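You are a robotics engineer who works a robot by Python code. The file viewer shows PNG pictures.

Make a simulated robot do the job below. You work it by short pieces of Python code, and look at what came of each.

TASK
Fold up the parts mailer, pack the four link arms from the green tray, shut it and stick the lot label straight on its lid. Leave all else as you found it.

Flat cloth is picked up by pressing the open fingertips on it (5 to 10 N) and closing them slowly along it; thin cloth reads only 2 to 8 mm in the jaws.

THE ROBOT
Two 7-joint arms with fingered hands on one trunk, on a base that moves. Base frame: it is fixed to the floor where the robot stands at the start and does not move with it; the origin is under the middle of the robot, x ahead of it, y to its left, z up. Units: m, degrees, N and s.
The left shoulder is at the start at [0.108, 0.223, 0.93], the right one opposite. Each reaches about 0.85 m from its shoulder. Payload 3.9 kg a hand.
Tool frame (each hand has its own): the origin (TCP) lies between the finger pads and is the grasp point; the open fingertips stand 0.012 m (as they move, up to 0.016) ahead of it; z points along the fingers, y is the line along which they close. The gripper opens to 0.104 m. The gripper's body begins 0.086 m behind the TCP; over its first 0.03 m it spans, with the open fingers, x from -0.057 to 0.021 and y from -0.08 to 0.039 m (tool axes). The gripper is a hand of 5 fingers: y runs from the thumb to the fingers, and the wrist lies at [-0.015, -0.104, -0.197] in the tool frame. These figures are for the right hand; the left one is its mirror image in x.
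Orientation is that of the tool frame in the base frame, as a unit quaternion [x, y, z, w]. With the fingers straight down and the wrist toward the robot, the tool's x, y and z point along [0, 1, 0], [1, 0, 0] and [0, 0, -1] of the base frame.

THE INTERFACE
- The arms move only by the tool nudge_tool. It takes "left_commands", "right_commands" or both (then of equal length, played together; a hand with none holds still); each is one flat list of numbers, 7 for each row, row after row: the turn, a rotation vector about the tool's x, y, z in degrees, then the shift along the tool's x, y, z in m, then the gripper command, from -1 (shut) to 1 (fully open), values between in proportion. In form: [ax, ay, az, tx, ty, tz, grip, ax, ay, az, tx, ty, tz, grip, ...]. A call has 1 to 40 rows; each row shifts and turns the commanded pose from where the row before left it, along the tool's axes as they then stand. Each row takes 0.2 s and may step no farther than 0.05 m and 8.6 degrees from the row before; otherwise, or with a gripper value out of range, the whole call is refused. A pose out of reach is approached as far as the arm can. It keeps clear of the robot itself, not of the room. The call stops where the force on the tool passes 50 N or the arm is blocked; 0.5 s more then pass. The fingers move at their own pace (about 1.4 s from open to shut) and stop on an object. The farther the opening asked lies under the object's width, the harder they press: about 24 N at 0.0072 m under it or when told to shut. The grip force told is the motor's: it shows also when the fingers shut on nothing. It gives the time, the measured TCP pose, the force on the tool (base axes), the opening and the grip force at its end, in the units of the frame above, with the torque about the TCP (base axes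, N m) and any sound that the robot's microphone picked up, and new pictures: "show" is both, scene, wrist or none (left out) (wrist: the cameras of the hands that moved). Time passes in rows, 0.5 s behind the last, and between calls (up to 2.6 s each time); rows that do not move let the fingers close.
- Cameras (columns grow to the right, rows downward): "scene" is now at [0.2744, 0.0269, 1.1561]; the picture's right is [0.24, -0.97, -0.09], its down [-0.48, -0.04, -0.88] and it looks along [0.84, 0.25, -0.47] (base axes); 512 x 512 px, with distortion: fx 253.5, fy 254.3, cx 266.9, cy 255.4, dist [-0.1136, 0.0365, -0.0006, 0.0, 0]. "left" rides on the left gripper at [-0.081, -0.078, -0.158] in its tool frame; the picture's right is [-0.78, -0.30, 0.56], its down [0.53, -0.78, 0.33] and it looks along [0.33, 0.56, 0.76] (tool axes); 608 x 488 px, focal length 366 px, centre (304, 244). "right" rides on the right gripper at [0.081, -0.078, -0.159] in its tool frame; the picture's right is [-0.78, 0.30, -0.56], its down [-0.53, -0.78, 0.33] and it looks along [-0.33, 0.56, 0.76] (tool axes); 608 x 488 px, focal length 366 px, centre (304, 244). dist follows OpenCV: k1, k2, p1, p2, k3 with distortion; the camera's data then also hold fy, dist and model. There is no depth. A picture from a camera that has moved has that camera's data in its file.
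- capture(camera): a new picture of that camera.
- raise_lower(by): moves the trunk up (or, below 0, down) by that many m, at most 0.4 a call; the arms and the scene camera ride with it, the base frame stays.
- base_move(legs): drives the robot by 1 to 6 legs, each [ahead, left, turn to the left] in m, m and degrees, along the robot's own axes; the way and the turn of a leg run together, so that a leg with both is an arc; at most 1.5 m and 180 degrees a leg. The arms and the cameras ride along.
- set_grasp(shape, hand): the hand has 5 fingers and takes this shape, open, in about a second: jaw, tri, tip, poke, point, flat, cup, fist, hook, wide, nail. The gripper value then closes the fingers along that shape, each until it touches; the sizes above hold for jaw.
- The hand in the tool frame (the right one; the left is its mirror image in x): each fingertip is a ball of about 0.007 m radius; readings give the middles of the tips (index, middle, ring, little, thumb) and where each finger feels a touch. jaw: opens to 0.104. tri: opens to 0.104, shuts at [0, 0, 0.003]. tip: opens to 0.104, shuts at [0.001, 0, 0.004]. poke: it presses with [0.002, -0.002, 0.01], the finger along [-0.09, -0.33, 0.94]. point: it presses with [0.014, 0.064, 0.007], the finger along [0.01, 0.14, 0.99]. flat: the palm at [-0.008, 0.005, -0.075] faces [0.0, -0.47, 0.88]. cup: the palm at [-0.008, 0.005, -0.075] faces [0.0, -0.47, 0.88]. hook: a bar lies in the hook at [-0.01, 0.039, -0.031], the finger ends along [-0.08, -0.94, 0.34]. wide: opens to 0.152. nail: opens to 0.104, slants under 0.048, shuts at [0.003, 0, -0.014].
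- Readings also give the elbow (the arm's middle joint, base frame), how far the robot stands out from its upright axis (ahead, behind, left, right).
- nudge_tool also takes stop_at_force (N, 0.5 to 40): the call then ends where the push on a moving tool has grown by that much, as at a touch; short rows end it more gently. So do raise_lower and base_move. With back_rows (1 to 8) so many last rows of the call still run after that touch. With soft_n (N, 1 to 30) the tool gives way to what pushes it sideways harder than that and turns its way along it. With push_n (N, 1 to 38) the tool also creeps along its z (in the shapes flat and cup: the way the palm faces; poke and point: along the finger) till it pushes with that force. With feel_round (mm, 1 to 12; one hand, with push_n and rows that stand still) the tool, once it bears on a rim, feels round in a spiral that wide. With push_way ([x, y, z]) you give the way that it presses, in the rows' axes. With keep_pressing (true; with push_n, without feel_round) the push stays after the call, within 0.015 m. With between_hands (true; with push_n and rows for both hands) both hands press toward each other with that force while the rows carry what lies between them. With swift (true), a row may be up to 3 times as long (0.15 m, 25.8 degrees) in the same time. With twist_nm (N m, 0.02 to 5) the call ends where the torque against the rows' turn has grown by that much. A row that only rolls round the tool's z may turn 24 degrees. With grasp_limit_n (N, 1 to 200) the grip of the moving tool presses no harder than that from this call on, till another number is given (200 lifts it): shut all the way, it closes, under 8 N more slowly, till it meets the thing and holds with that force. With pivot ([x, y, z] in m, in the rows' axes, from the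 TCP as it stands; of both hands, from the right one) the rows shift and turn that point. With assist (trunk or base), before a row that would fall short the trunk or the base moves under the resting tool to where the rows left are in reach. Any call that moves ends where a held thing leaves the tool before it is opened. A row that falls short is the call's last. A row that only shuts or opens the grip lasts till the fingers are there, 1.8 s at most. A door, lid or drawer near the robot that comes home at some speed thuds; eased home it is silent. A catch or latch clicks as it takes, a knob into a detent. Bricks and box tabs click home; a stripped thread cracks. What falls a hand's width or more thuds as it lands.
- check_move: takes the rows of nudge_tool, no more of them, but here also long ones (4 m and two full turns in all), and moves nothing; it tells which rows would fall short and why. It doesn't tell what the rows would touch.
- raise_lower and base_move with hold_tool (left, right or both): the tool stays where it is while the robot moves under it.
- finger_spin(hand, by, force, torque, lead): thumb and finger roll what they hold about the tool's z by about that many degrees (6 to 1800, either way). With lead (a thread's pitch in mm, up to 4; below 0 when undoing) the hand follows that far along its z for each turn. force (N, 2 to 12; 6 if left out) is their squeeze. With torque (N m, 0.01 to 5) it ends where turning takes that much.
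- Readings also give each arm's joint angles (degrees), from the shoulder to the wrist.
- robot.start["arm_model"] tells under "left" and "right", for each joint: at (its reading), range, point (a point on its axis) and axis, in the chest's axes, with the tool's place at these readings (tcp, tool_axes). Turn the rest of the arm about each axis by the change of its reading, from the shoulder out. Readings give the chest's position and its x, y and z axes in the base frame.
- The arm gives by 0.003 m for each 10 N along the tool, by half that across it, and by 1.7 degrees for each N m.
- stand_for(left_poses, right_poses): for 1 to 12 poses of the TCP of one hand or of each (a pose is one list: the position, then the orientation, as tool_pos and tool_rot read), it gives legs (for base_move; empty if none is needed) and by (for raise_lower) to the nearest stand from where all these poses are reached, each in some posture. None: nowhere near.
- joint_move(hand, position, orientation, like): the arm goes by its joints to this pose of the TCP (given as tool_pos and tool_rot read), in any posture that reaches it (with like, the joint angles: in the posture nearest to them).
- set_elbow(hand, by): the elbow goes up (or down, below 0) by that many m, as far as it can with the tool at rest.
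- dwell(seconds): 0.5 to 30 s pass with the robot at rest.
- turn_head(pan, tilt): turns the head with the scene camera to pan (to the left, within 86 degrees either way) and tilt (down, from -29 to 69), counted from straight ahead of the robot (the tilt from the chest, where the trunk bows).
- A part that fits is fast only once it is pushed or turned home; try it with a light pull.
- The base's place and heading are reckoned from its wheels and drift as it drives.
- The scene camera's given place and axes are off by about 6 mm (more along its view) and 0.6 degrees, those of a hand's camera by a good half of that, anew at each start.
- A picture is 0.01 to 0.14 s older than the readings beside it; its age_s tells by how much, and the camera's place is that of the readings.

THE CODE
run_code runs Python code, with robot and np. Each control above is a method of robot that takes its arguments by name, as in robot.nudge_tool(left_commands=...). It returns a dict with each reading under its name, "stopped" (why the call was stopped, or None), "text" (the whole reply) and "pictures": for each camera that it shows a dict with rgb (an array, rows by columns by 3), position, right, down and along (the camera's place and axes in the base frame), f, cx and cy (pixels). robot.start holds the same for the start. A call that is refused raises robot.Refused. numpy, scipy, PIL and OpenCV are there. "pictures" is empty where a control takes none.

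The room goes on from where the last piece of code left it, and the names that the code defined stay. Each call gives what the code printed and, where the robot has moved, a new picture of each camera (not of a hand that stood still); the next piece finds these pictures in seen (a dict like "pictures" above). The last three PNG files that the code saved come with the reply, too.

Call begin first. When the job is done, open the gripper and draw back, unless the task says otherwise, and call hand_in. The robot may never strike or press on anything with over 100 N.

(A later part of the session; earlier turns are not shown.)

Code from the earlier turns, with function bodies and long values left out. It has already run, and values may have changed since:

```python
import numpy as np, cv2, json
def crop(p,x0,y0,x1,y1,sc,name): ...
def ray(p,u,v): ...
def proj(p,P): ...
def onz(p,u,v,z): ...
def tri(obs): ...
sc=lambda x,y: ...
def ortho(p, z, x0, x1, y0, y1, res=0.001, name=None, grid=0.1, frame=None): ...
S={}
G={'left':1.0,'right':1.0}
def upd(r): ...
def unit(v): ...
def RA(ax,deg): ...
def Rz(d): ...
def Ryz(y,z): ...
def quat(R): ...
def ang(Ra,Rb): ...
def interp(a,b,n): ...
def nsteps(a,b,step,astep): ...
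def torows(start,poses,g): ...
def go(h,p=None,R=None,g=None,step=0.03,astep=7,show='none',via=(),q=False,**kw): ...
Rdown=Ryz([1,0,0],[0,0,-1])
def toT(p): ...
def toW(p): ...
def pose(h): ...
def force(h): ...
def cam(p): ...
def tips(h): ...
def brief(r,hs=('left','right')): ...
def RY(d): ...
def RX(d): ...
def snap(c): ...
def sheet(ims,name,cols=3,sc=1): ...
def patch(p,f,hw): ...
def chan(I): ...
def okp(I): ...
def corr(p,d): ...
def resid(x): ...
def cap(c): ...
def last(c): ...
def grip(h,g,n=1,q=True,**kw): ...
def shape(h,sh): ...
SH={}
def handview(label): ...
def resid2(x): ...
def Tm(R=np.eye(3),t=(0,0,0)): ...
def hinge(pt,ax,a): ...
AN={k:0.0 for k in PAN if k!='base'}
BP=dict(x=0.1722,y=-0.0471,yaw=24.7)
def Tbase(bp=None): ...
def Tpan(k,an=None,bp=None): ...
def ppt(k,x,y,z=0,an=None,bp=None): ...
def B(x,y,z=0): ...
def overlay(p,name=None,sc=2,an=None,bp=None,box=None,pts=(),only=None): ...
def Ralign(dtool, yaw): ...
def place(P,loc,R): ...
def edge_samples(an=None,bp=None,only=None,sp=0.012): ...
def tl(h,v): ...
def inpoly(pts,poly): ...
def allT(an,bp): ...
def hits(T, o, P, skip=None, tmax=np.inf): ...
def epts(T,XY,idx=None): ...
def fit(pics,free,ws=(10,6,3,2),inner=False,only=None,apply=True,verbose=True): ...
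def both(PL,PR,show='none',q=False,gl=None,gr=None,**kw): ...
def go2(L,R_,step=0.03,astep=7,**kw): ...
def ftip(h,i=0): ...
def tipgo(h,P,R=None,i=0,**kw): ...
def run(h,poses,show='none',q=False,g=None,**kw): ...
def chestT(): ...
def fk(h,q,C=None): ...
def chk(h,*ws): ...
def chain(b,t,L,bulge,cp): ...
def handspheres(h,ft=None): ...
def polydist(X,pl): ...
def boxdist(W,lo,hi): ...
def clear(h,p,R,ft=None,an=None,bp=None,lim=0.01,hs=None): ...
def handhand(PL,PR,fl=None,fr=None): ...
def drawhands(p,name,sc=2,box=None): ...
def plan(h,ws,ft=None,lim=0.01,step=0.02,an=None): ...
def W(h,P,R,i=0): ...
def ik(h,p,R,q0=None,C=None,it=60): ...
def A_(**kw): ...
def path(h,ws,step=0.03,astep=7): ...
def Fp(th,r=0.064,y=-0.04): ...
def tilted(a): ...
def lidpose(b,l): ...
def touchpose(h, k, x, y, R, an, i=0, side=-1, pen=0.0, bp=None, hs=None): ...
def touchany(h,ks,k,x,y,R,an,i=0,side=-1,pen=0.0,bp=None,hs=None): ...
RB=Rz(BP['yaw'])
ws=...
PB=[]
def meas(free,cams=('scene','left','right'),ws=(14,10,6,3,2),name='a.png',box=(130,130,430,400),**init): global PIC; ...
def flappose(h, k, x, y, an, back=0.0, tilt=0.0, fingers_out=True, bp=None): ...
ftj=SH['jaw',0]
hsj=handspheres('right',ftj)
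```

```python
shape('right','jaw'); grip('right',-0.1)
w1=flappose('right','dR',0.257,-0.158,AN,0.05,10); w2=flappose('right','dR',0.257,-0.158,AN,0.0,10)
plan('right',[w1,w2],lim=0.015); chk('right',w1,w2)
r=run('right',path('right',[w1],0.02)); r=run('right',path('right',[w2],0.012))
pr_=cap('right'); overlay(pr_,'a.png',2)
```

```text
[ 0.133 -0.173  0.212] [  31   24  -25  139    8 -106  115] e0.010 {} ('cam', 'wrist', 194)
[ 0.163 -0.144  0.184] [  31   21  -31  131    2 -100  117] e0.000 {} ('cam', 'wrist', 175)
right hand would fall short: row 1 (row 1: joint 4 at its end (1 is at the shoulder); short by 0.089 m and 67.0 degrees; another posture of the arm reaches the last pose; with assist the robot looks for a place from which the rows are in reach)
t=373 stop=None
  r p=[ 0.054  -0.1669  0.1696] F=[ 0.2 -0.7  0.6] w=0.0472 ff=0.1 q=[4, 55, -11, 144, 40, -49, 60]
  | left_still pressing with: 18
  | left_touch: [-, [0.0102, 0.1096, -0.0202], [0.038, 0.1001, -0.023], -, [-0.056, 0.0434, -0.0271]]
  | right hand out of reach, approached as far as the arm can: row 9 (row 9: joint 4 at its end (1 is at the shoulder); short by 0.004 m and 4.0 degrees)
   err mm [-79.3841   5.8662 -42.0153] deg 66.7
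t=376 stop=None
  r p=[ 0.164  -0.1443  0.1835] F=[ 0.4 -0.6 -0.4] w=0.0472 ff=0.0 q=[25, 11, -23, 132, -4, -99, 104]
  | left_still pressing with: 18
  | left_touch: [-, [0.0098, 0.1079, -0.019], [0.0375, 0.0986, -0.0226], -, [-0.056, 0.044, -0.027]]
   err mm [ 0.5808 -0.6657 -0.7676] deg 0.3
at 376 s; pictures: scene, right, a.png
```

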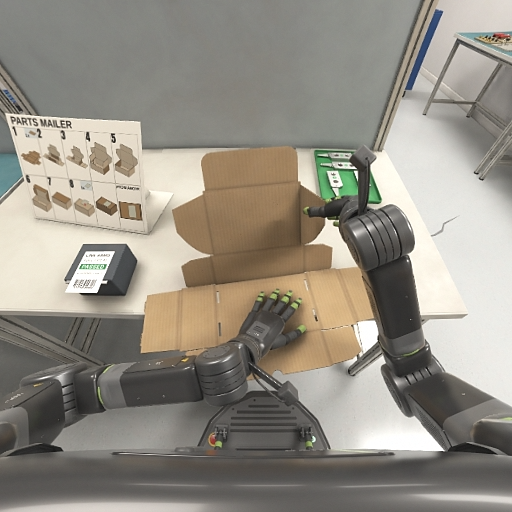

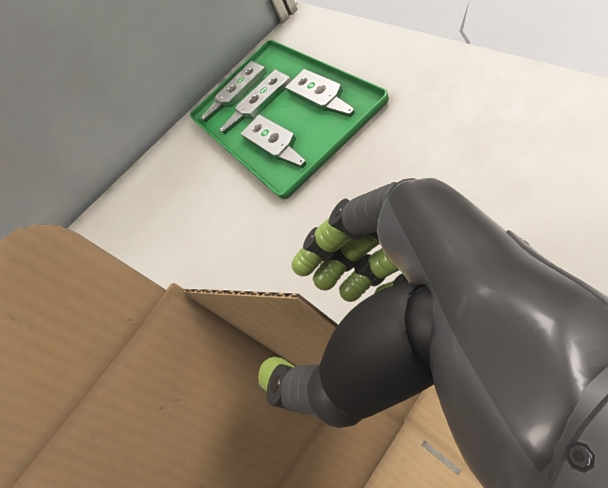

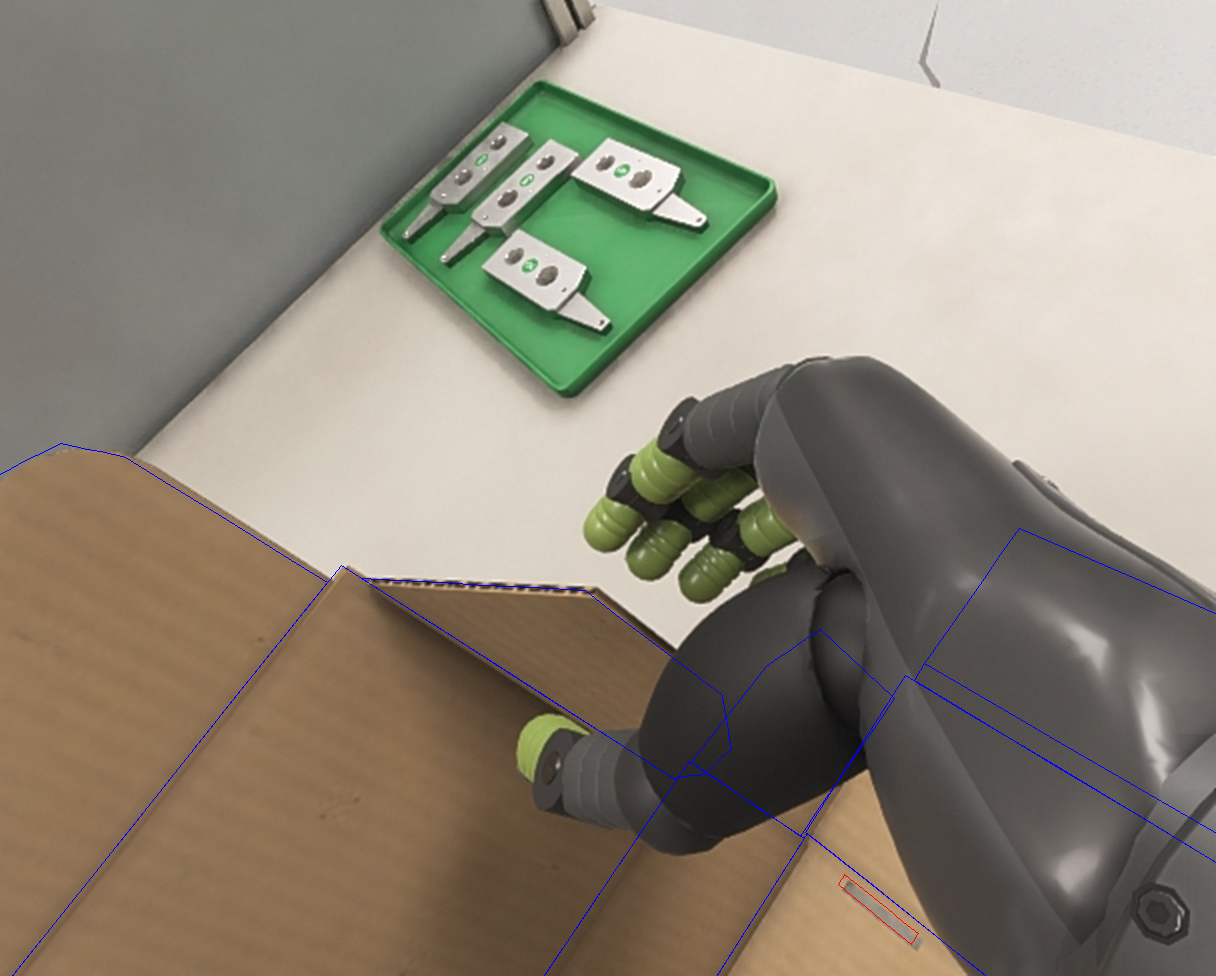

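```python
_run=run
class Halt(Exception): pass
def run(h,poses,ok=False,**kw):
    r=_run(h,poses,**kw)
    e=np.linalg.norm(pose(h)[0]-poses[-1][0]); a=ang(pose(h)[1],poses[-1][1])
    if not ok and (r['stopped'] or ((e>0.012 or a>5) and 'push_n' not in kw)):
        brief(r,(h,)); raise Halt('short %.3f %.1f'%(e,a))
    return r
def mv(h,*ws,step=0.025,astep=7,**kw): return run(h,path(h,[(np.array(a,float),pose(h)[1] if b is None else b) for a,b in ws],step,astep),**kw)
grip('right',-1,1,q=False,grasp_limit_n=6)
r=run('right',[flappose('right','dR',0.257,-0.158,A_(dR=d),0,10) for d in np.linspace(56,-18,16)])
meas(['x','y','yaw','B','lid'],name=None,dR=-18)
grip('right',-0.2,1)
mv('right',flappose('right','dR',0.257,-0.158,A_(dR=-8),0.06,10),step=0.012)
meas(['x','y','yaw','B','lid','dR'],dR=0)
```

```text
t=378 stop=None
  r p=[ 0.1639 -0.143   0.1862] F=[0.2 0.3 0.6] w=0.0002 ff=6.4 q=[25, 11, -23, 132, -4, -99, 104]
  | left_mean force: [-1.71, -1.7, 17.56]
  | left_still pressing with: 18
  | left_touch: [-, [0.0095, 0.1097, -0.0195], [0.0396, 0.1007, -0.0236], -, [-0.0563, 0.0442, -0.0281]]
  | right_mean force: [0.05, 0.01, 0.01]
  | right_touch: [[0.006, -0.0002, 0.0037], [-0.0119, -0.0008, 0.0032], [-0.0287, -0.0009, -0.0001], [-0.0418, -0.0002, -0.0103], [0.0003, -0.0032, 0.0034]]
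t=382 stop=None
  r p=[ 0.224  -0.1608  0.1529] F=[ 1.9 -3.   2. ] w=0.0002 ff=5.9 q=[47, 16, -3, 55, 89, -95, 31]
  | left_still pressing with: 18
  | left_touch: [-, [0.01, 0.1097, -0.0199], [0.0387, 0.0999, -0.0245], -, [-0.0557, 0.0443, -0.0281]]
  | right_touch: [[0.0071, 0.0018, 0.005], [-0.0096, -0.0004, 0.0053], -, -, [0.0002, -0.0024, 0.0019]]
   err mm [ 0.9155 -3.3015 -2.6052] deg 0.8
fit {'x': 0.0271, 'y': -0.0351, 'yaw': 9.3, 'B': 62.2, 'lid': -5.7} n 347 med 0.54
t=387 stop=None
  r p=[ 0.2486 -0.2175  0.1589] F=[0.1 0.1 0.3] w=0.0421 ff=0.1 q=[49, 22, -3, 55, 85, -94, 39]
  | left_still pressing with: 18
  | left_touch: [-, [0.0099, 0.1106, -0.0189], [0.038, 0.099, -0.0231], -, [-0.0563, 0.0428, -0.0278]]
   err mm [0.0304 0.2958 2.3181] deg 0.5
fit {'x': 0.0282, 'y': -0.0343, 'yaw': 9.2, 'B': 63.9, 'lid': -5.6, 'dR': 4.6} n 358 med 0.5
at 387 s; pictures: scene, right, a.png
```

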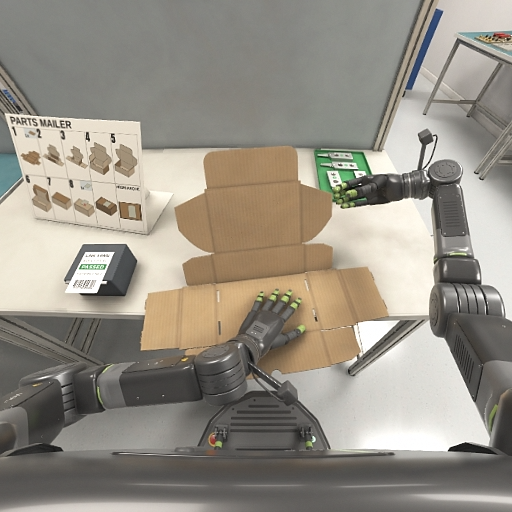

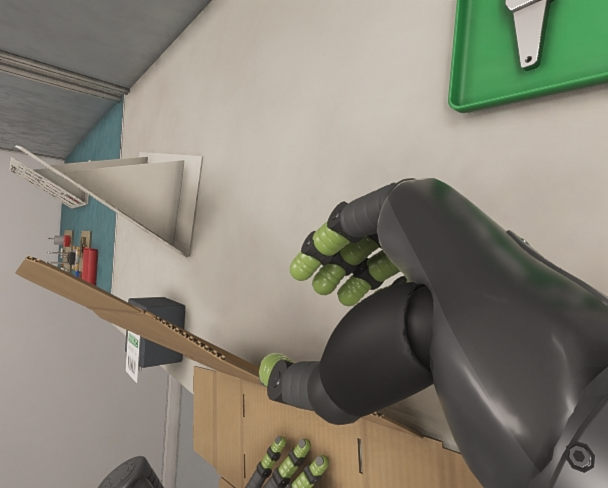

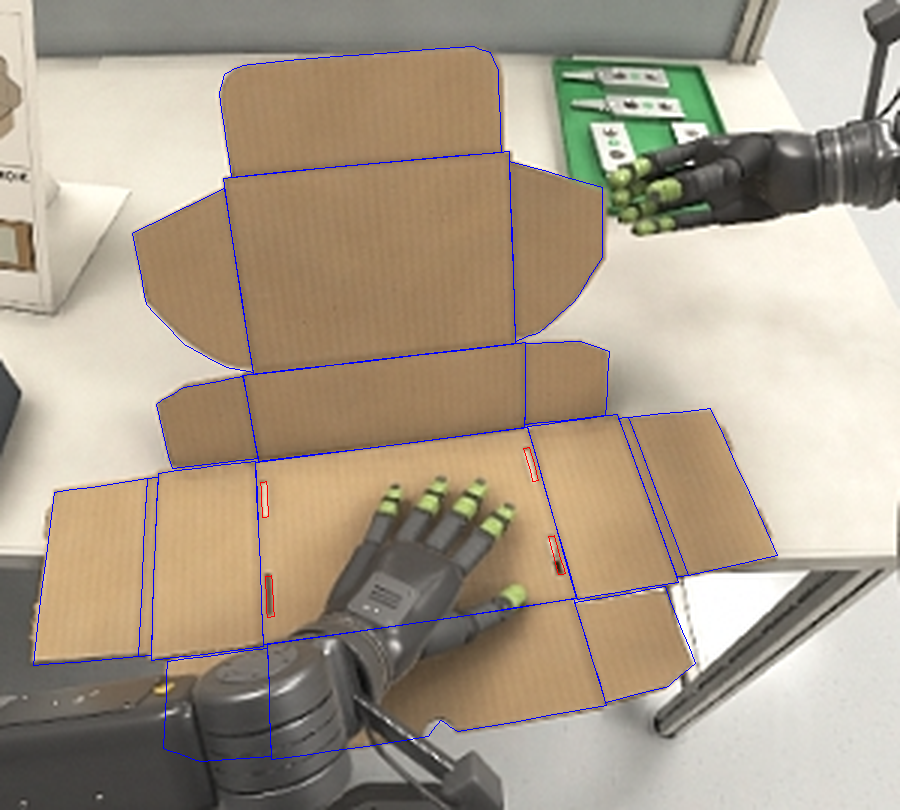

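```python
RB=Rz(BP['yaw'])
p,R=pose('right')
Rm=RB@RY(-10)@Rz(74)@RY(-18)@Rdown
ws=[(p+RB@[-0.02,-0.07,0.01],R),(B(0.17,-0.33,0.10),Rm)]
plan('right',ws,lim=0.03); chk('right',*ws)
ftf=np.array([[0.0109, 0.0959, -0.0236], [-0.0107, 0.1034, -0.0157], [-0.0314, 0.0933, -0.0187], [-0.0546, 0.0664, -0.028], [0.0433, 0.0543, -0.0461]])
mv('right',*ws)
shape('right','flat'); hs=handspheres('right')
ARC2=[];q=None
for b in range(65,146,5):
    t=np.clip((b-40)/50,0,1); an=A_(B=b); u=np.clip((b-100)/40,0,1)
    R=RB@RY(-(24-24*t)-20*u)@Rz(80+16*t)@RY(-26+14*t)@Rdown
    w=touchany('right',['lid','B'],'B',0.172-0.032*t-0.008*(1-t),-0.08,R,an,i=4,hs=hs); ARC2.append((b,w))
w0=(ARC2[0][1][0]+RB@[0.028,0,-0.012],ARC2[0][1][1]); w00=(w0[0]+RB@[-0.005,-0.15,0],Rm)
plan('right',[w00,w0],lim=0.02); chk('right',w00,w0,*[w for b,w in ARC2])
```

```text
[ 0.24  -0.29   0.169] [  53   28   -1   46   87 -100   33] e0.000 {} ('mid3', 'ring3', 286)
[ 0.249 -0.333  0.103] [ 53  31  -7  51  84 -98 -89] e0.000 {} ('mid3', 'ind2', 284)
every row is in reach
t=392 stop=None
  r p=[ 0.248  -0.3321  0.1021] F=[ 0.4 -0.6  0. ] w=0.0421 ff=0.0 q=[52, 30, -5, 52, 83, -99, -88]
  | left_still pressing with: 18
  | left_touch: [-, [0.0098, 0.1101, -0.0199], [0.0401, 0.1005, -0.0238], -, [-0.0546, 0.044, -0.0273]]
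   err mm [-1.0363  0.6661 -0.9   ] deg 0.3
[ 0.263 -0.267  0.005] [ 49  22  -8  44  79 -88 -98] e0.000 {} ('mid3', 'th3', 197)
[ 0.244 -0.118  0.005] [ 48  11 -16  51  76 -88 -96] e0.000 {} ('ring3', 'th3', 117)
every row is in reach
at 393 s; pictures: scene, right
```

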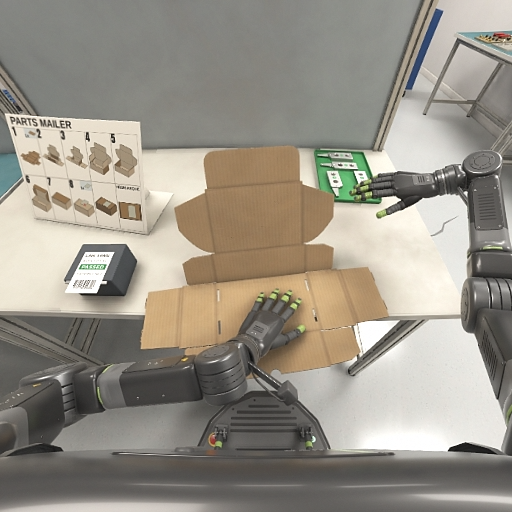

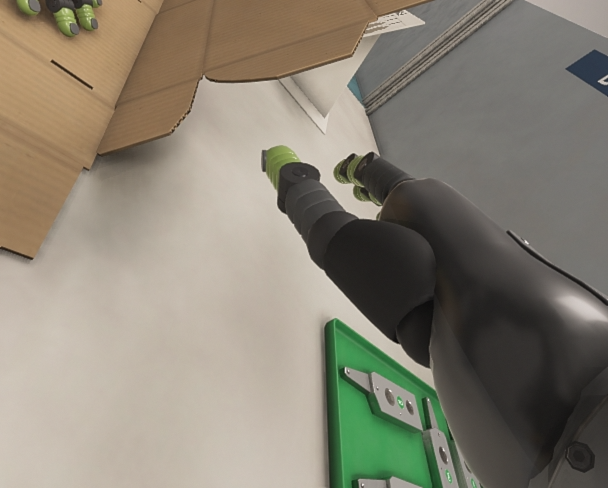

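```python
print(S['right_fingertips']); grip('right',1,2,grasp_limit_n=200); print(S['right_fingertips'])
hs=handspheres('right'); ARC2=[]
for b in range(65,146,5):
    t=np.clip((b-40)/50,0,1); an=A_(B=b); u=np.clip((b-100)/40,0,1)
    R=RB@RY(-(24-24*t)-20*u)@Rz(80+16*t)@RY(-26+14*t)@Rdown
    w=touchany('right',['lid','B'],'B',0.172-0.032*t-0.008*(1-t),-0.08,R,an,i=4,hs=hs); ARC2.append((b,w))
w0=(ARC2[0][1][0]+RB@[0.028,0,-0.012],ARC2[0][1][1]); w00=(w0[0]+RB@[-0.005,-0.15,0],Rm)
plan('right',[w00,w0],lim=0.02)
mv('right',w00,w0,step=0.02,q=True)
mv('right',*[w for b,w in ARC2 if b<=125],step=0.007,astep=4,stop_at_force=10)
meas(['x','y','yaw','B','lid'],cams=('scene','right'),B=120)
```

```text
[[0.011, 0.0911, -0.0196], [-0.0097, 0.1012, -0.0155], [-0.0318, 0.091, -0.0169], [-0.0534, 0.0697, -0.0304], [0.0447, 0.0533, -0.0453]]
[[0.012, 0.0962, -0.0249], [-0.0099, 0.1066, -0.0182], [-0.0324, 0.095, -0.02], [-0.0546, 0.0751, -0.0356], [0.0399, 0.0577, -0.047]]
[ 0.26  -0.271  0.001] [ 48  23  -8  45  79 -89 -98] e0.000 {} ('mid3', 'th3', 200)
[ 0.241 -0.122  0.001] [ 47  11 -16  52  76 -88 -96] e0.000 {} ('ring3', 'th3', 120)
t=402 stop=None
  r p=[ 0.1514 -0.1372  0.0138] F=[2.4 0.5 0.8] w=0.0000 ff=0.1 q=[34, 20, -19, 84, 75, -94, -83]
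  | left_still pressing with: 18
  | left_touch: [-, [0.01, 0.1082, -0.0187], [0.0381, 0.0994, -0.0218], -, [-0.0568, 0.0444, -0.0274]]
  | right_touch: [-, -, -, -, [0.0451, 0.0587, -0.0384]]
   err mm [-1.0449  0.7779 -0.165 ] deg 0.5
fit {'x': 0.031, 'y': -0.0334, 'yaw': 8.2, 'B': 123.0, 'lid': -0.3} n 268 med 0.29
at 402 s; pictures: scene, right, a.png
```

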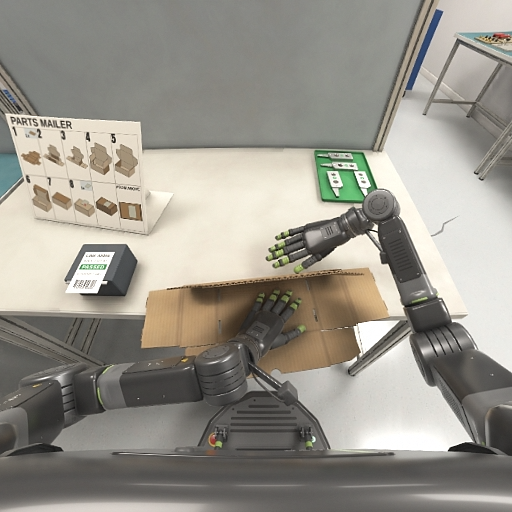

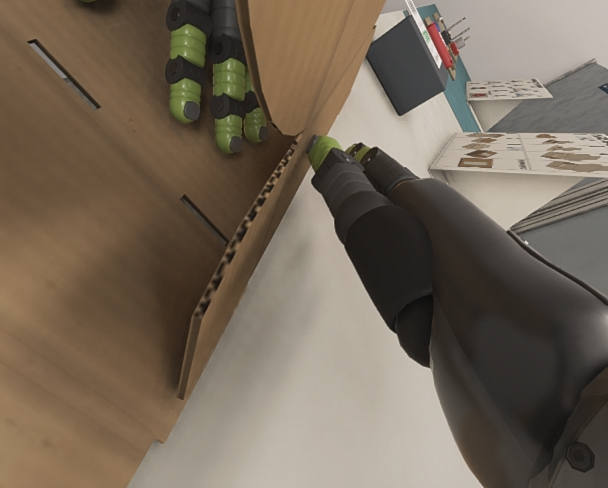

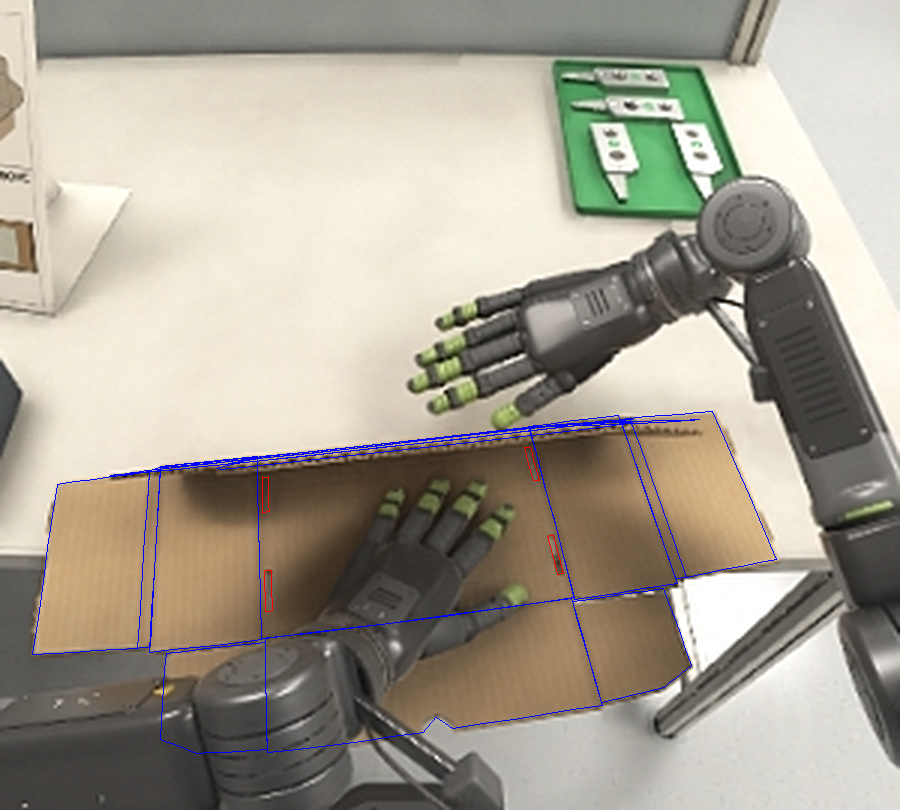

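```python
mv('right',*[w for b,w in ARC2[::-1] if 70<=b<125],step=0.006,astep=4)
meas(['x','y','yaw','B','lid','dR','eBR'],B=86,lid=-3)
```

```text
t=406 stop=None
  r p=[ 0.2044 -0.1303  0.013 ] F=[-0.4 -0.1  0.3] w=0.0000 ff=0.1 q=[43, 15, -17, 64, 78, -91, -88]
  | left_still pressing with: 18
  | left_touch: [-, [0.0098, 0.1105, -0.0206], -, -, [-0.0559, 0.0439, -0.0267]]
   err mm [-0.9478 -2.1429 -0.3749] deg 0.5
fit {'x': 0.0284, 'y': -0.0336, 'yaw': 8.0, 'B': 81.9, 'lid': 0.8, 'dR': 11.7, 'eBR': 0.1} n 287 med 0.51
at 406 s; pictures: scene, right, a.png
```

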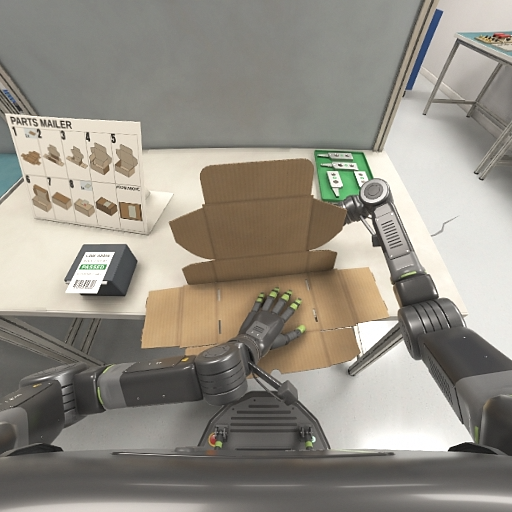

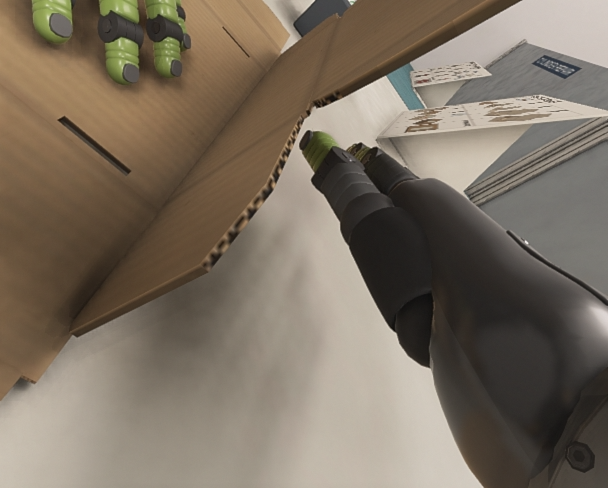

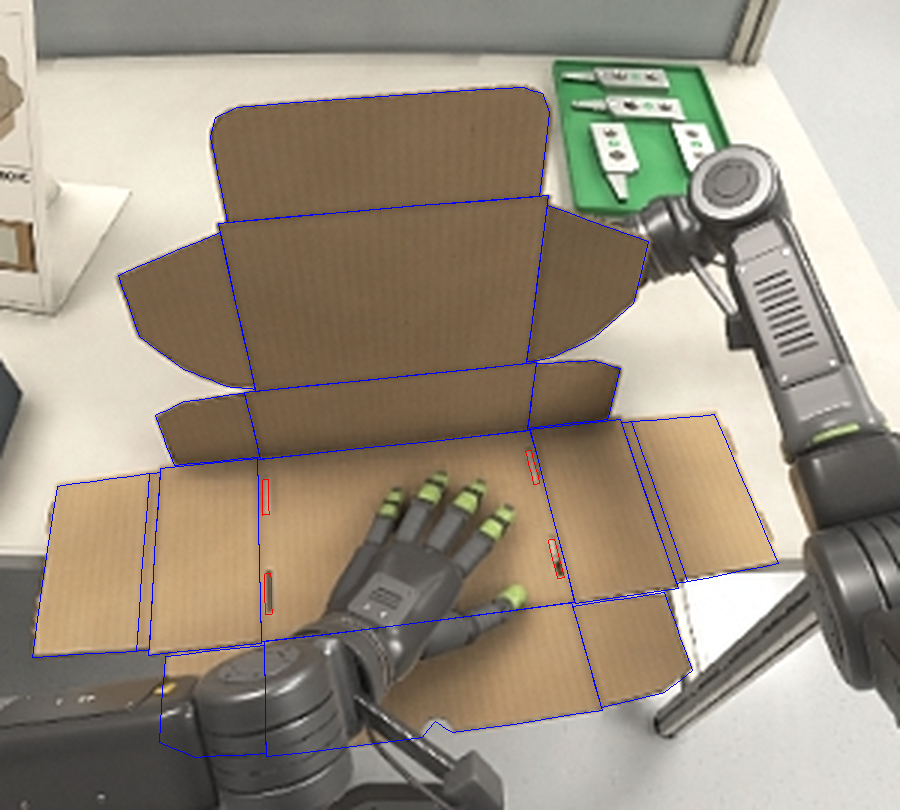

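```python
RB=Rz(BP['yaw'])
p,R=pose('right'); ws=[(p+RB@[0.015,0,0],R),(p+RB@[0.02,-0.16,0.01],Rm),(B(0.13,-0.36,0.10),Rm)]
plan('right',ws,lim=0.02); mv('right',*ws,q=True)
p,R=pose('left'); RL=Rz(-80)@Rdown
ws=[(p+[0,0,0.03],R),(np.array([-0.05,0.05,0.06]),Rz(-60)@Rdown)]
plan('left',ws,lim=0.02); mv('left',*ws,step=0.015,q=True)
r=upd(robot.base_move(legs=[[-0.12,0,0]])); brief(r)
shape('left','poke')
meas(['x','y','yaw','B','lid','dR','F'])
```

```text
[ 0.219 -0.128  0.013] [ 46  14 -18  59  77 -91 -90] e0.000 {} ('ring3', 'th3', 101)
[ 0.246 -0.286  0.023] [ 46  26  -8  52  82 -91 -94] e0.000 {} ('mid3', 'th3', 204)
[ 0.207 -0.372  0.103] [  46   37   -2   60   88 -102  -88] e0.000 {} ('ind3', 'ind3', 265)
[-0.039 -0.056 -0.005] [ 26  26 -75 133  -6 -82  57] e0.000 {'base': ('th2', 13), 'F': ('th2', 10), 'table': ('mid3', 18)} ('ind3', 'ind3', 250)
[-0.05  0.05  0.06] [ 48  53 -68 142  50 -66  23] e0.000 {} ('mid3', 'ind3', 301)
t=414 stop=None
  l p=[-0.1681  0.0471  0.0534] F=[0.2 0.3 0.2] w=0.0602 ff=0.0 q=[47, 49, -66, 140, 52, -71, 22]
  r p=[ 0.0869 -0.3754  0.0991] F=[-0.2 -0.1 -0.7] w=0.0000 ff=0.1 q=[45, 36, -1, 60, 88, -102, -88]
fit {'x': 0.0291, 'y': -0.0356, 'yaw': 8.0, 'B': 79.9, 'lid': -1.9, 'dR': 8.7, 'F': 4.9} n 444 med 0.29
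at 415 s; pictures: scene, right, left, a.png
```

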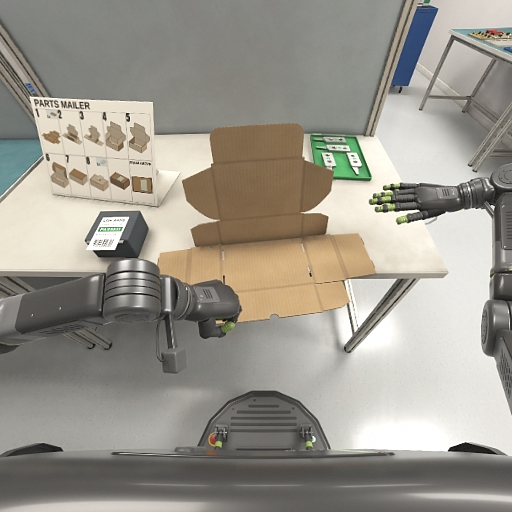

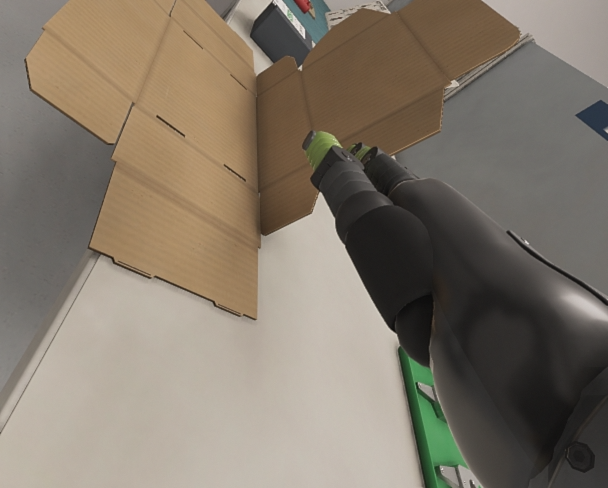

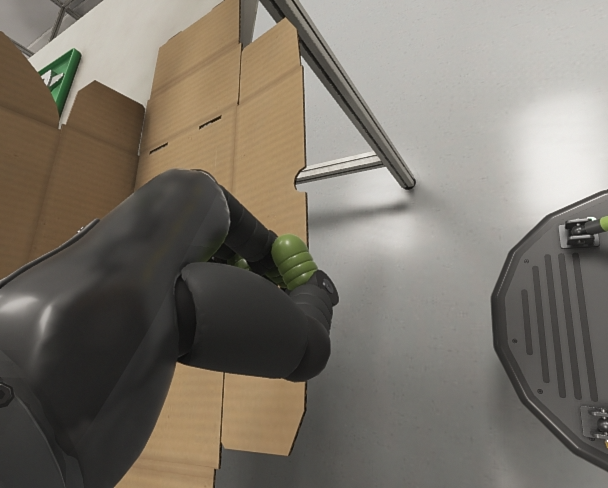

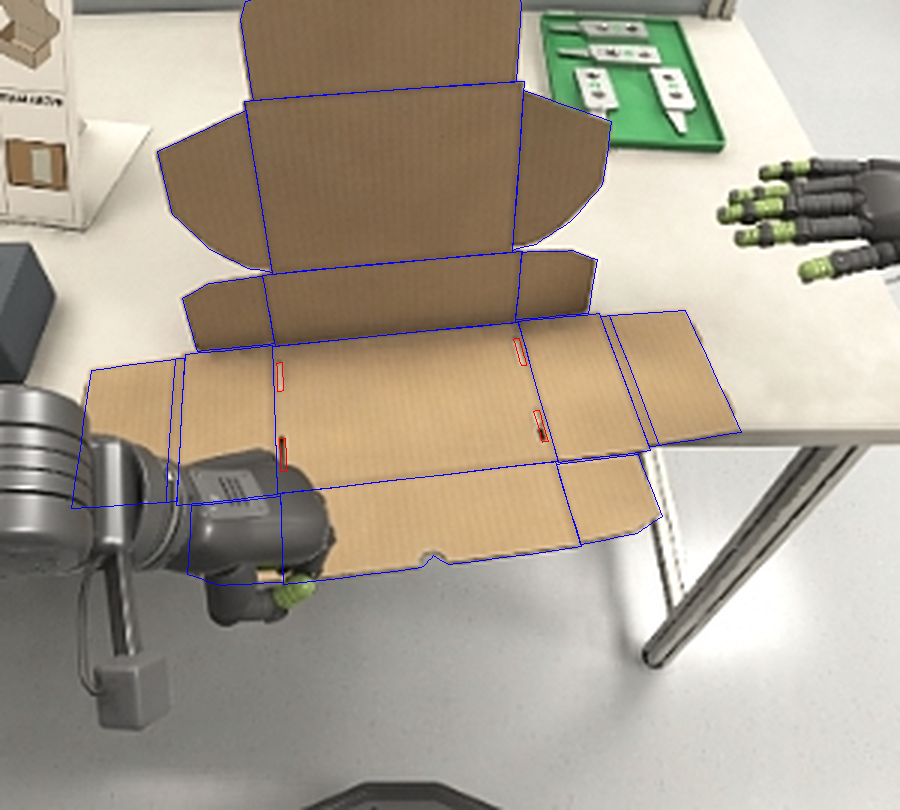

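```python
RL=Rz(-75)@Rdown; print(S['left_fingertips'])
E=B(-0.072,0.24)
ws=[W('left',[E[0]-0.025,E[1],0.05],RL),W('left',[E[0]-0.025,E[1],-0.004],RL)]
plan('left',ws); mv('left',*ws,step=0.02)
mv('left',W('left',[-0.036,E[1]+0.003,-0.004],RL),step=0.004)
mv('left',W('left',[-0.055,E[1]+0.003,-0.004],RL),W('left',[-0.06,E[1],0.08],RL),step=0.015,q=True)
meas(['x','y','yaw','B','lid'],x=0.04,yaw=0)
```

```text
[[-0.0022, 0.0063, 0.0059], [0.0088, -0.0035, -0.0419], [0.026, -0.0066, -0.0517], [0.0383, -0.009, -0.0575], [-0.0126, 0.0013, -0.037]]
[-0.1    0.199  0.056] [ 48  73 -60 120  97 -55 -39] e0.000 {} ('palm', 'ind3', 472)
[-0.1    0.199  0.002] [ 43  71 -63 116  93 -50 -43] e0.000 {} ('palm', 'ind3', 477)
t=418 stop=None
  l p=[-0.0997  0.2011  0.001 ] F=[-0.3  0.6  0. ] w=0.0001 ff=0.1 q=[41, 71, -61, 116, 92, -50, -43]
   err mm [ 0.3483  2.4155 -0.9   ] deg 0.1
t=423 stop=None
  l p=[-0.0318  0.1929  0.0014] F=[ 0.3 -0.3  0.3] w=0.0001 ff=0.1 q=[48, 60, -62, 103, 94, -56, -46]
   err mm [ 1.2048 -2.1816  2.9   ] deg 0.2
fit {'x': 0.0456, 'y': -0.0339, 'yaw': -0.0, 'B': 78.8, 'lid': -1.2} n 502 med 0.27
at 425 s; pictures: scene, left, a.png
```

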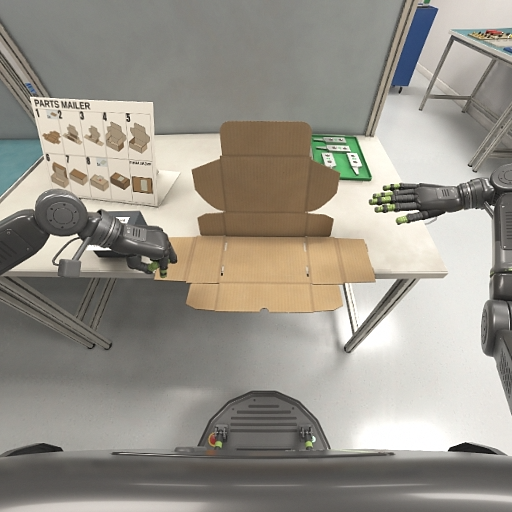

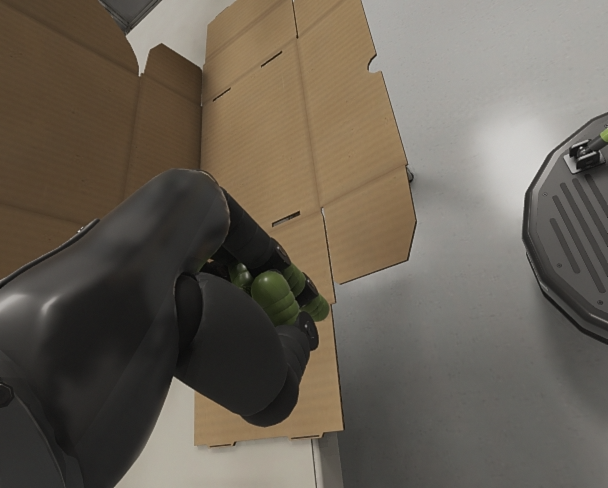

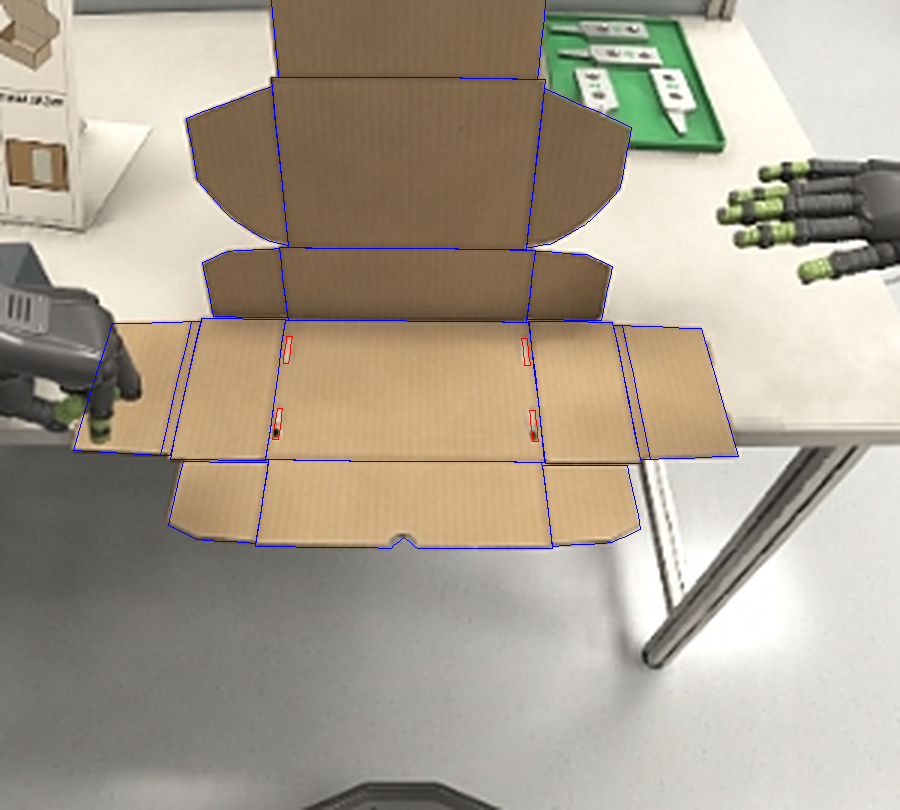

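```python
shape('left','jaw')
RH=Rz(-88)@Rdown; P=B(0.004,0.0)
ws=[(np.array([P[0]-0.02,P[1]+0.08,0.11]),RH),(np.array([P[0],P[1],0.04]),RH)]
plan('left',ws,lim=0.02); mv('left',*ws,q=True)
def hold(h,P,R,N,z0=0.0):
    go(h,[P[0],P[1],z0],R,step=0.002,stop_at_force=2,q=True)
    return grip(h,G[h],7,q=False,push_n=N,keep_pressing=True)
hold('left',P,RH,22)
hs=handspheres('right'); FA=[];q=None
for f in range(0,141,5):
    t=np.clip((f-30)/90,0,1); an=A_(F=f); R=Rz(35+5*t)@RY(-25+22*t)@Rdown
    w=touchany('right',['F'],'F',-0.077-0.062,-0.035,R,an,i=1,hs=hs); FA.append((f,w)); q,e,a,pts=ik('right',*w,q)
    if f%20==0: print(f,w[0],q.round(),round(e,3),clear('right',*w,an=an,lim=0.006),handhand(pose('left'),w),{k:v for k,v in clear('left',*pose('left'),an=an,lim=0.012).items() if k not in('base','table')})
RF=Rz(35)@RY(-25)@Rdown
ws=[W('right',[-0.03,-0.33,0.11],Rz(60)@RY(-22)@Rdown,1)]+[W('right',P,RF,1) for P in([-0.13,-0.29,0.03],[-0.145,-0.24,-0.028],[-0.135,-0.07,-0.028],[-0.097,-0.07,-0.028])]
plan('right',ws,lim=0.015); chk('right',*ws,*[w for f,w in FA])
```

```text
[0.03  0.046 0.11 ] [ 67  34 -62  90  93 -74 -40] e0.000 {} ('mid1', 'mid3', 261)
[ 0.05  -0.034  0.04 ] [ 64  21 -67  78  87 -67 -42] e0.000 {} ('mid1', 'mid3', 193)
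t=435 stop=None
  l p=[ 0.0506 -0.0345  0.0122] F=[-1.4  5.2 23.5] w=0.0980 ff=0.2 q=[61, 21, -68, 77, 86, -63, -45]
  | left_mean force: [-1.92, 3.51, 17.22]
  | left_still pressing with: 22
  | left_touch: [-, [0.0077, 0.0611, 0.0115], -, -, [-0.0002, -0.0602, 0.0074]]
  | right_mean force: [0.12, -0.15, -0.12]
0 [-0.1719 -0.1101 -0.0858] [-37.  -5.  -4. 126.  42. -42. -57.] 0.0 {'F': ('lit2', 0)} ('ind3', 'ring3', 127) {}
20 [-0.1743 -0.1101 -0.0546] [-38.  -6.  -4. 132.  38. -47. -53.] 0.0 {'F': ('lit2', 0)} ('ind3', 'ring3', 125) {}
40 [-0.1674 -0.1124 -0.0251] [-34.  -9.  -3. 138.  31. -57. -48.] 0.0 {'F': ('lit2', -1)} ('ind2', 'ring3', 114) {}
60 [-0.1549 -0.1167  0.0011] [-26. -11.  -3. 142.  24. -72. -41.] 0.0 {'F': ('ring3', 0)} ('ind1', 'ring3', 96) {}
80 [-0.1401 -0.1207  0.02  ] [-17. -11.  -4. 142.  19. -86. -36.] 0.0 {'F': ('ring3', 0)} ('ind1', 'ring3', 79) {}
100 [-0.1201 -0.1243  0.0331] [ -6. -11.  -4. 140.  15. -97. -33.] 0.0 {'F': ('ring3', -1)} ('ind1', 'ring3', 57) {}
120 [-0.0991 -0.1276  0.0388] [   2.  -11.   -4.  135.   13. -104.  -31.] 0.0 {'F': ('ring3', 0)} ('ind1', 'ring3', 35) {}
140 [-0.0791 -0.1276  0.0276] [   4.  -10.   -3.  130.   14. -101.  -32.] 0.0 {'F': ('ring3', 0)} ('ind1', 'ring3', 15) {'F': ('th1', -3)}
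[-0.085 -0.403  0.053] [ -4  38  30 101  94 -91 -64] e0.000 {} ('ind1', 'mid3', 242)
[-0.208 -0.331 -0.032] [-35   3  41 127  82 -72 -69] e0.000 {} ('ind2', 'mid3', 248)
[-0.223 -0.281 -0.09 ] [-37  -6  34 123  77 -67 -81] e0.000 {} ('ind3', 'mid3', 231)
[-0.213 -0.111 -0.09 ] [-45 -23   7 128  52 -53 -82] e0.000 {} ('ind3', 'ring3', 169)
[-0.175 -0.111 -0.09 ] [-37 -23   8 126  47 -55 -77] e0.000 {'F': ('lit2', 11), 'eFR': ('lit2', 15)} ('ind3', 'ring3', 132)
every row is in reach
at 437 s; pictures: scene, left
```

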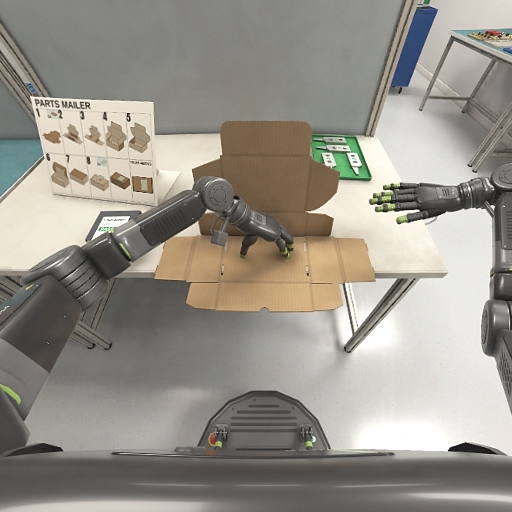

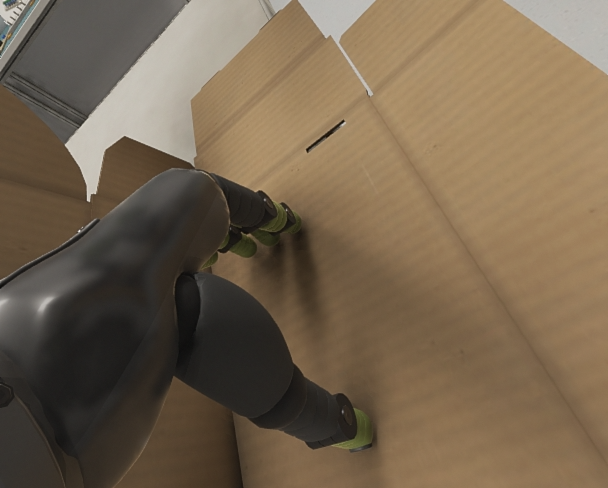

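```python
FA=[]
for f in range(0,141,5):
    t=np.clip((f-30)/90,0,1); an=A_(F=f); R=Rz(35+10*min(1,f/60))@RY(-25+20*t)@Rdown
    FA.append((f,touchany('right',['F'],'F',-0.077-0.062,-0.028,R,an,i=1,hs=hs)))
mv('right',*ws,step=0.025,q=True)
mv('right',*[w for f,w in FA if f<=125],step=0.008,astep=4,stop_at_force=12)
meas(['x','y','yaw','B','F'],F=120)
```

```text
t=453 stop=None
  r p=[-0.0901 -0.126   0.0356] F=[-3.8 -0.9  0.2] w=0.0000 ff=0.1 q=[6, 16, -16, 133, 32, -90, -11]
  | left_still pressing with: 22
  | left_touch: [-, [0.0077, 0.0618, 0.0108], -, -, [-0.0037, -0.0636, 0.0082]]
  | right_touch: [-, -, [-0.0378, 0.1061, -0.0265], -, -]
   err mm [-1.4073  1.3415  1.8317] deg 0.6
fit {'x': 0.0453, 'y': -0.0341, 'yaw': 0.2, 'B': 79.2, 'F': 121.6} n 321 med 0.47
at 454 s; pictures: scene, right, a.png
```

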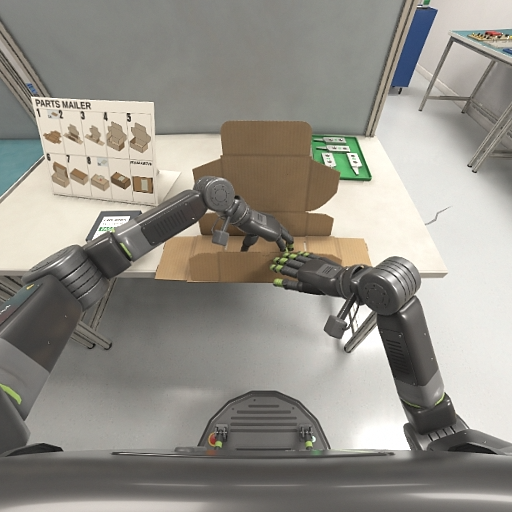

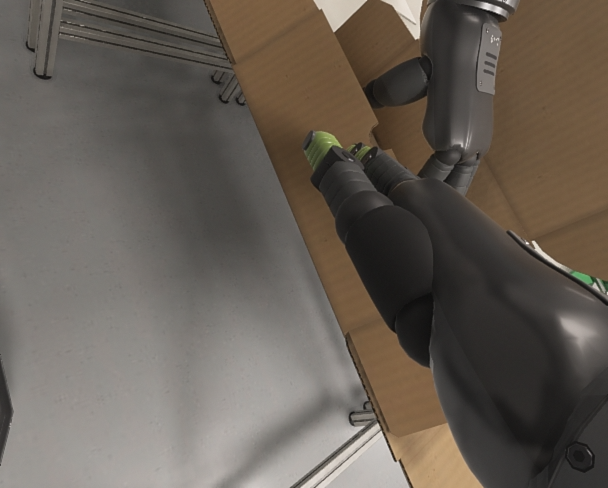

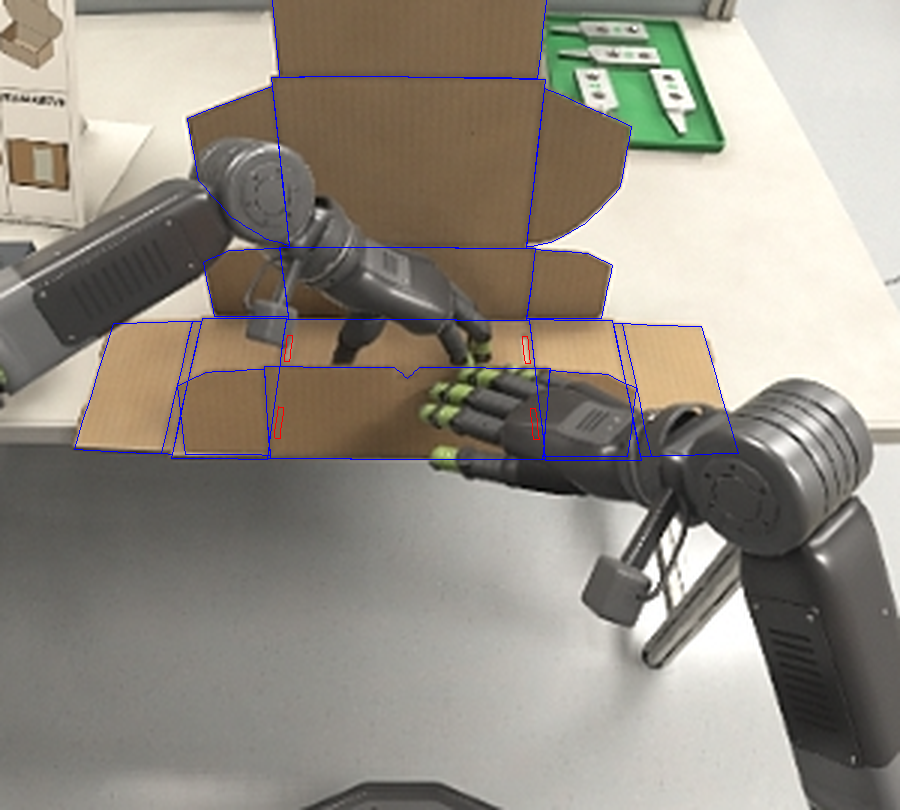

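```python
mv('right',*[w for f,w in FA if f==130],step=0.004,astep=4,stop_at_force=12)
meas(['F'],name=None,F=126,cams=('scene',))
mv('right',*[w for f,w in FA[::-1] if 70<=f<130],step=0.008,astep=4)
meas(['x','y','yaw','B','F'],F=88)
```

```text
t=456 stop=None
  r p=[-0.0833 -0.1264  0.0297] F=[-2.5  1.1  1.8] w=0.0000 ff=0.1 q=[7, 16, -16, 131, 32, -89, -11]
  | left_still pressing with: 22
  | left_touch: [-, [0.0082, 0.0622, 0.0112], -, -, [-0.0037, -0.0641, 0.0083]]
  | right_touch: [-, -, [-0.0375, 0.1048, -0.0237], -, -]
   err mm [ 0.3381  0.9794 -1.7446] deg 0.3
fit {'F': 126.0} n 154 med 0.5
t=461 stop=None
  r p=[-0.1426 -0.1245  0.0077] F=[-0.4  0.7  0.9] w=0.0000 ff=0.2 q=[-15, 18, -12, 140, 33, -69, -18]
  | left_still pressing with: 22
  | left_touch: [-, [0.0079, 0.0615, 0.0111], -, -, [-0.0044, -0.0632, 0.0078]]
   err mm [ 2.1683 -2.3744 -0.2293] deg 0.9
fit {'x': 0.0452, 'y': -0.0348, 'yaw': 0.1, 'B': 78.8, 'F': 88.9} n 319 med 0.48
at 461 s; pictures: scene, right, a.png
```

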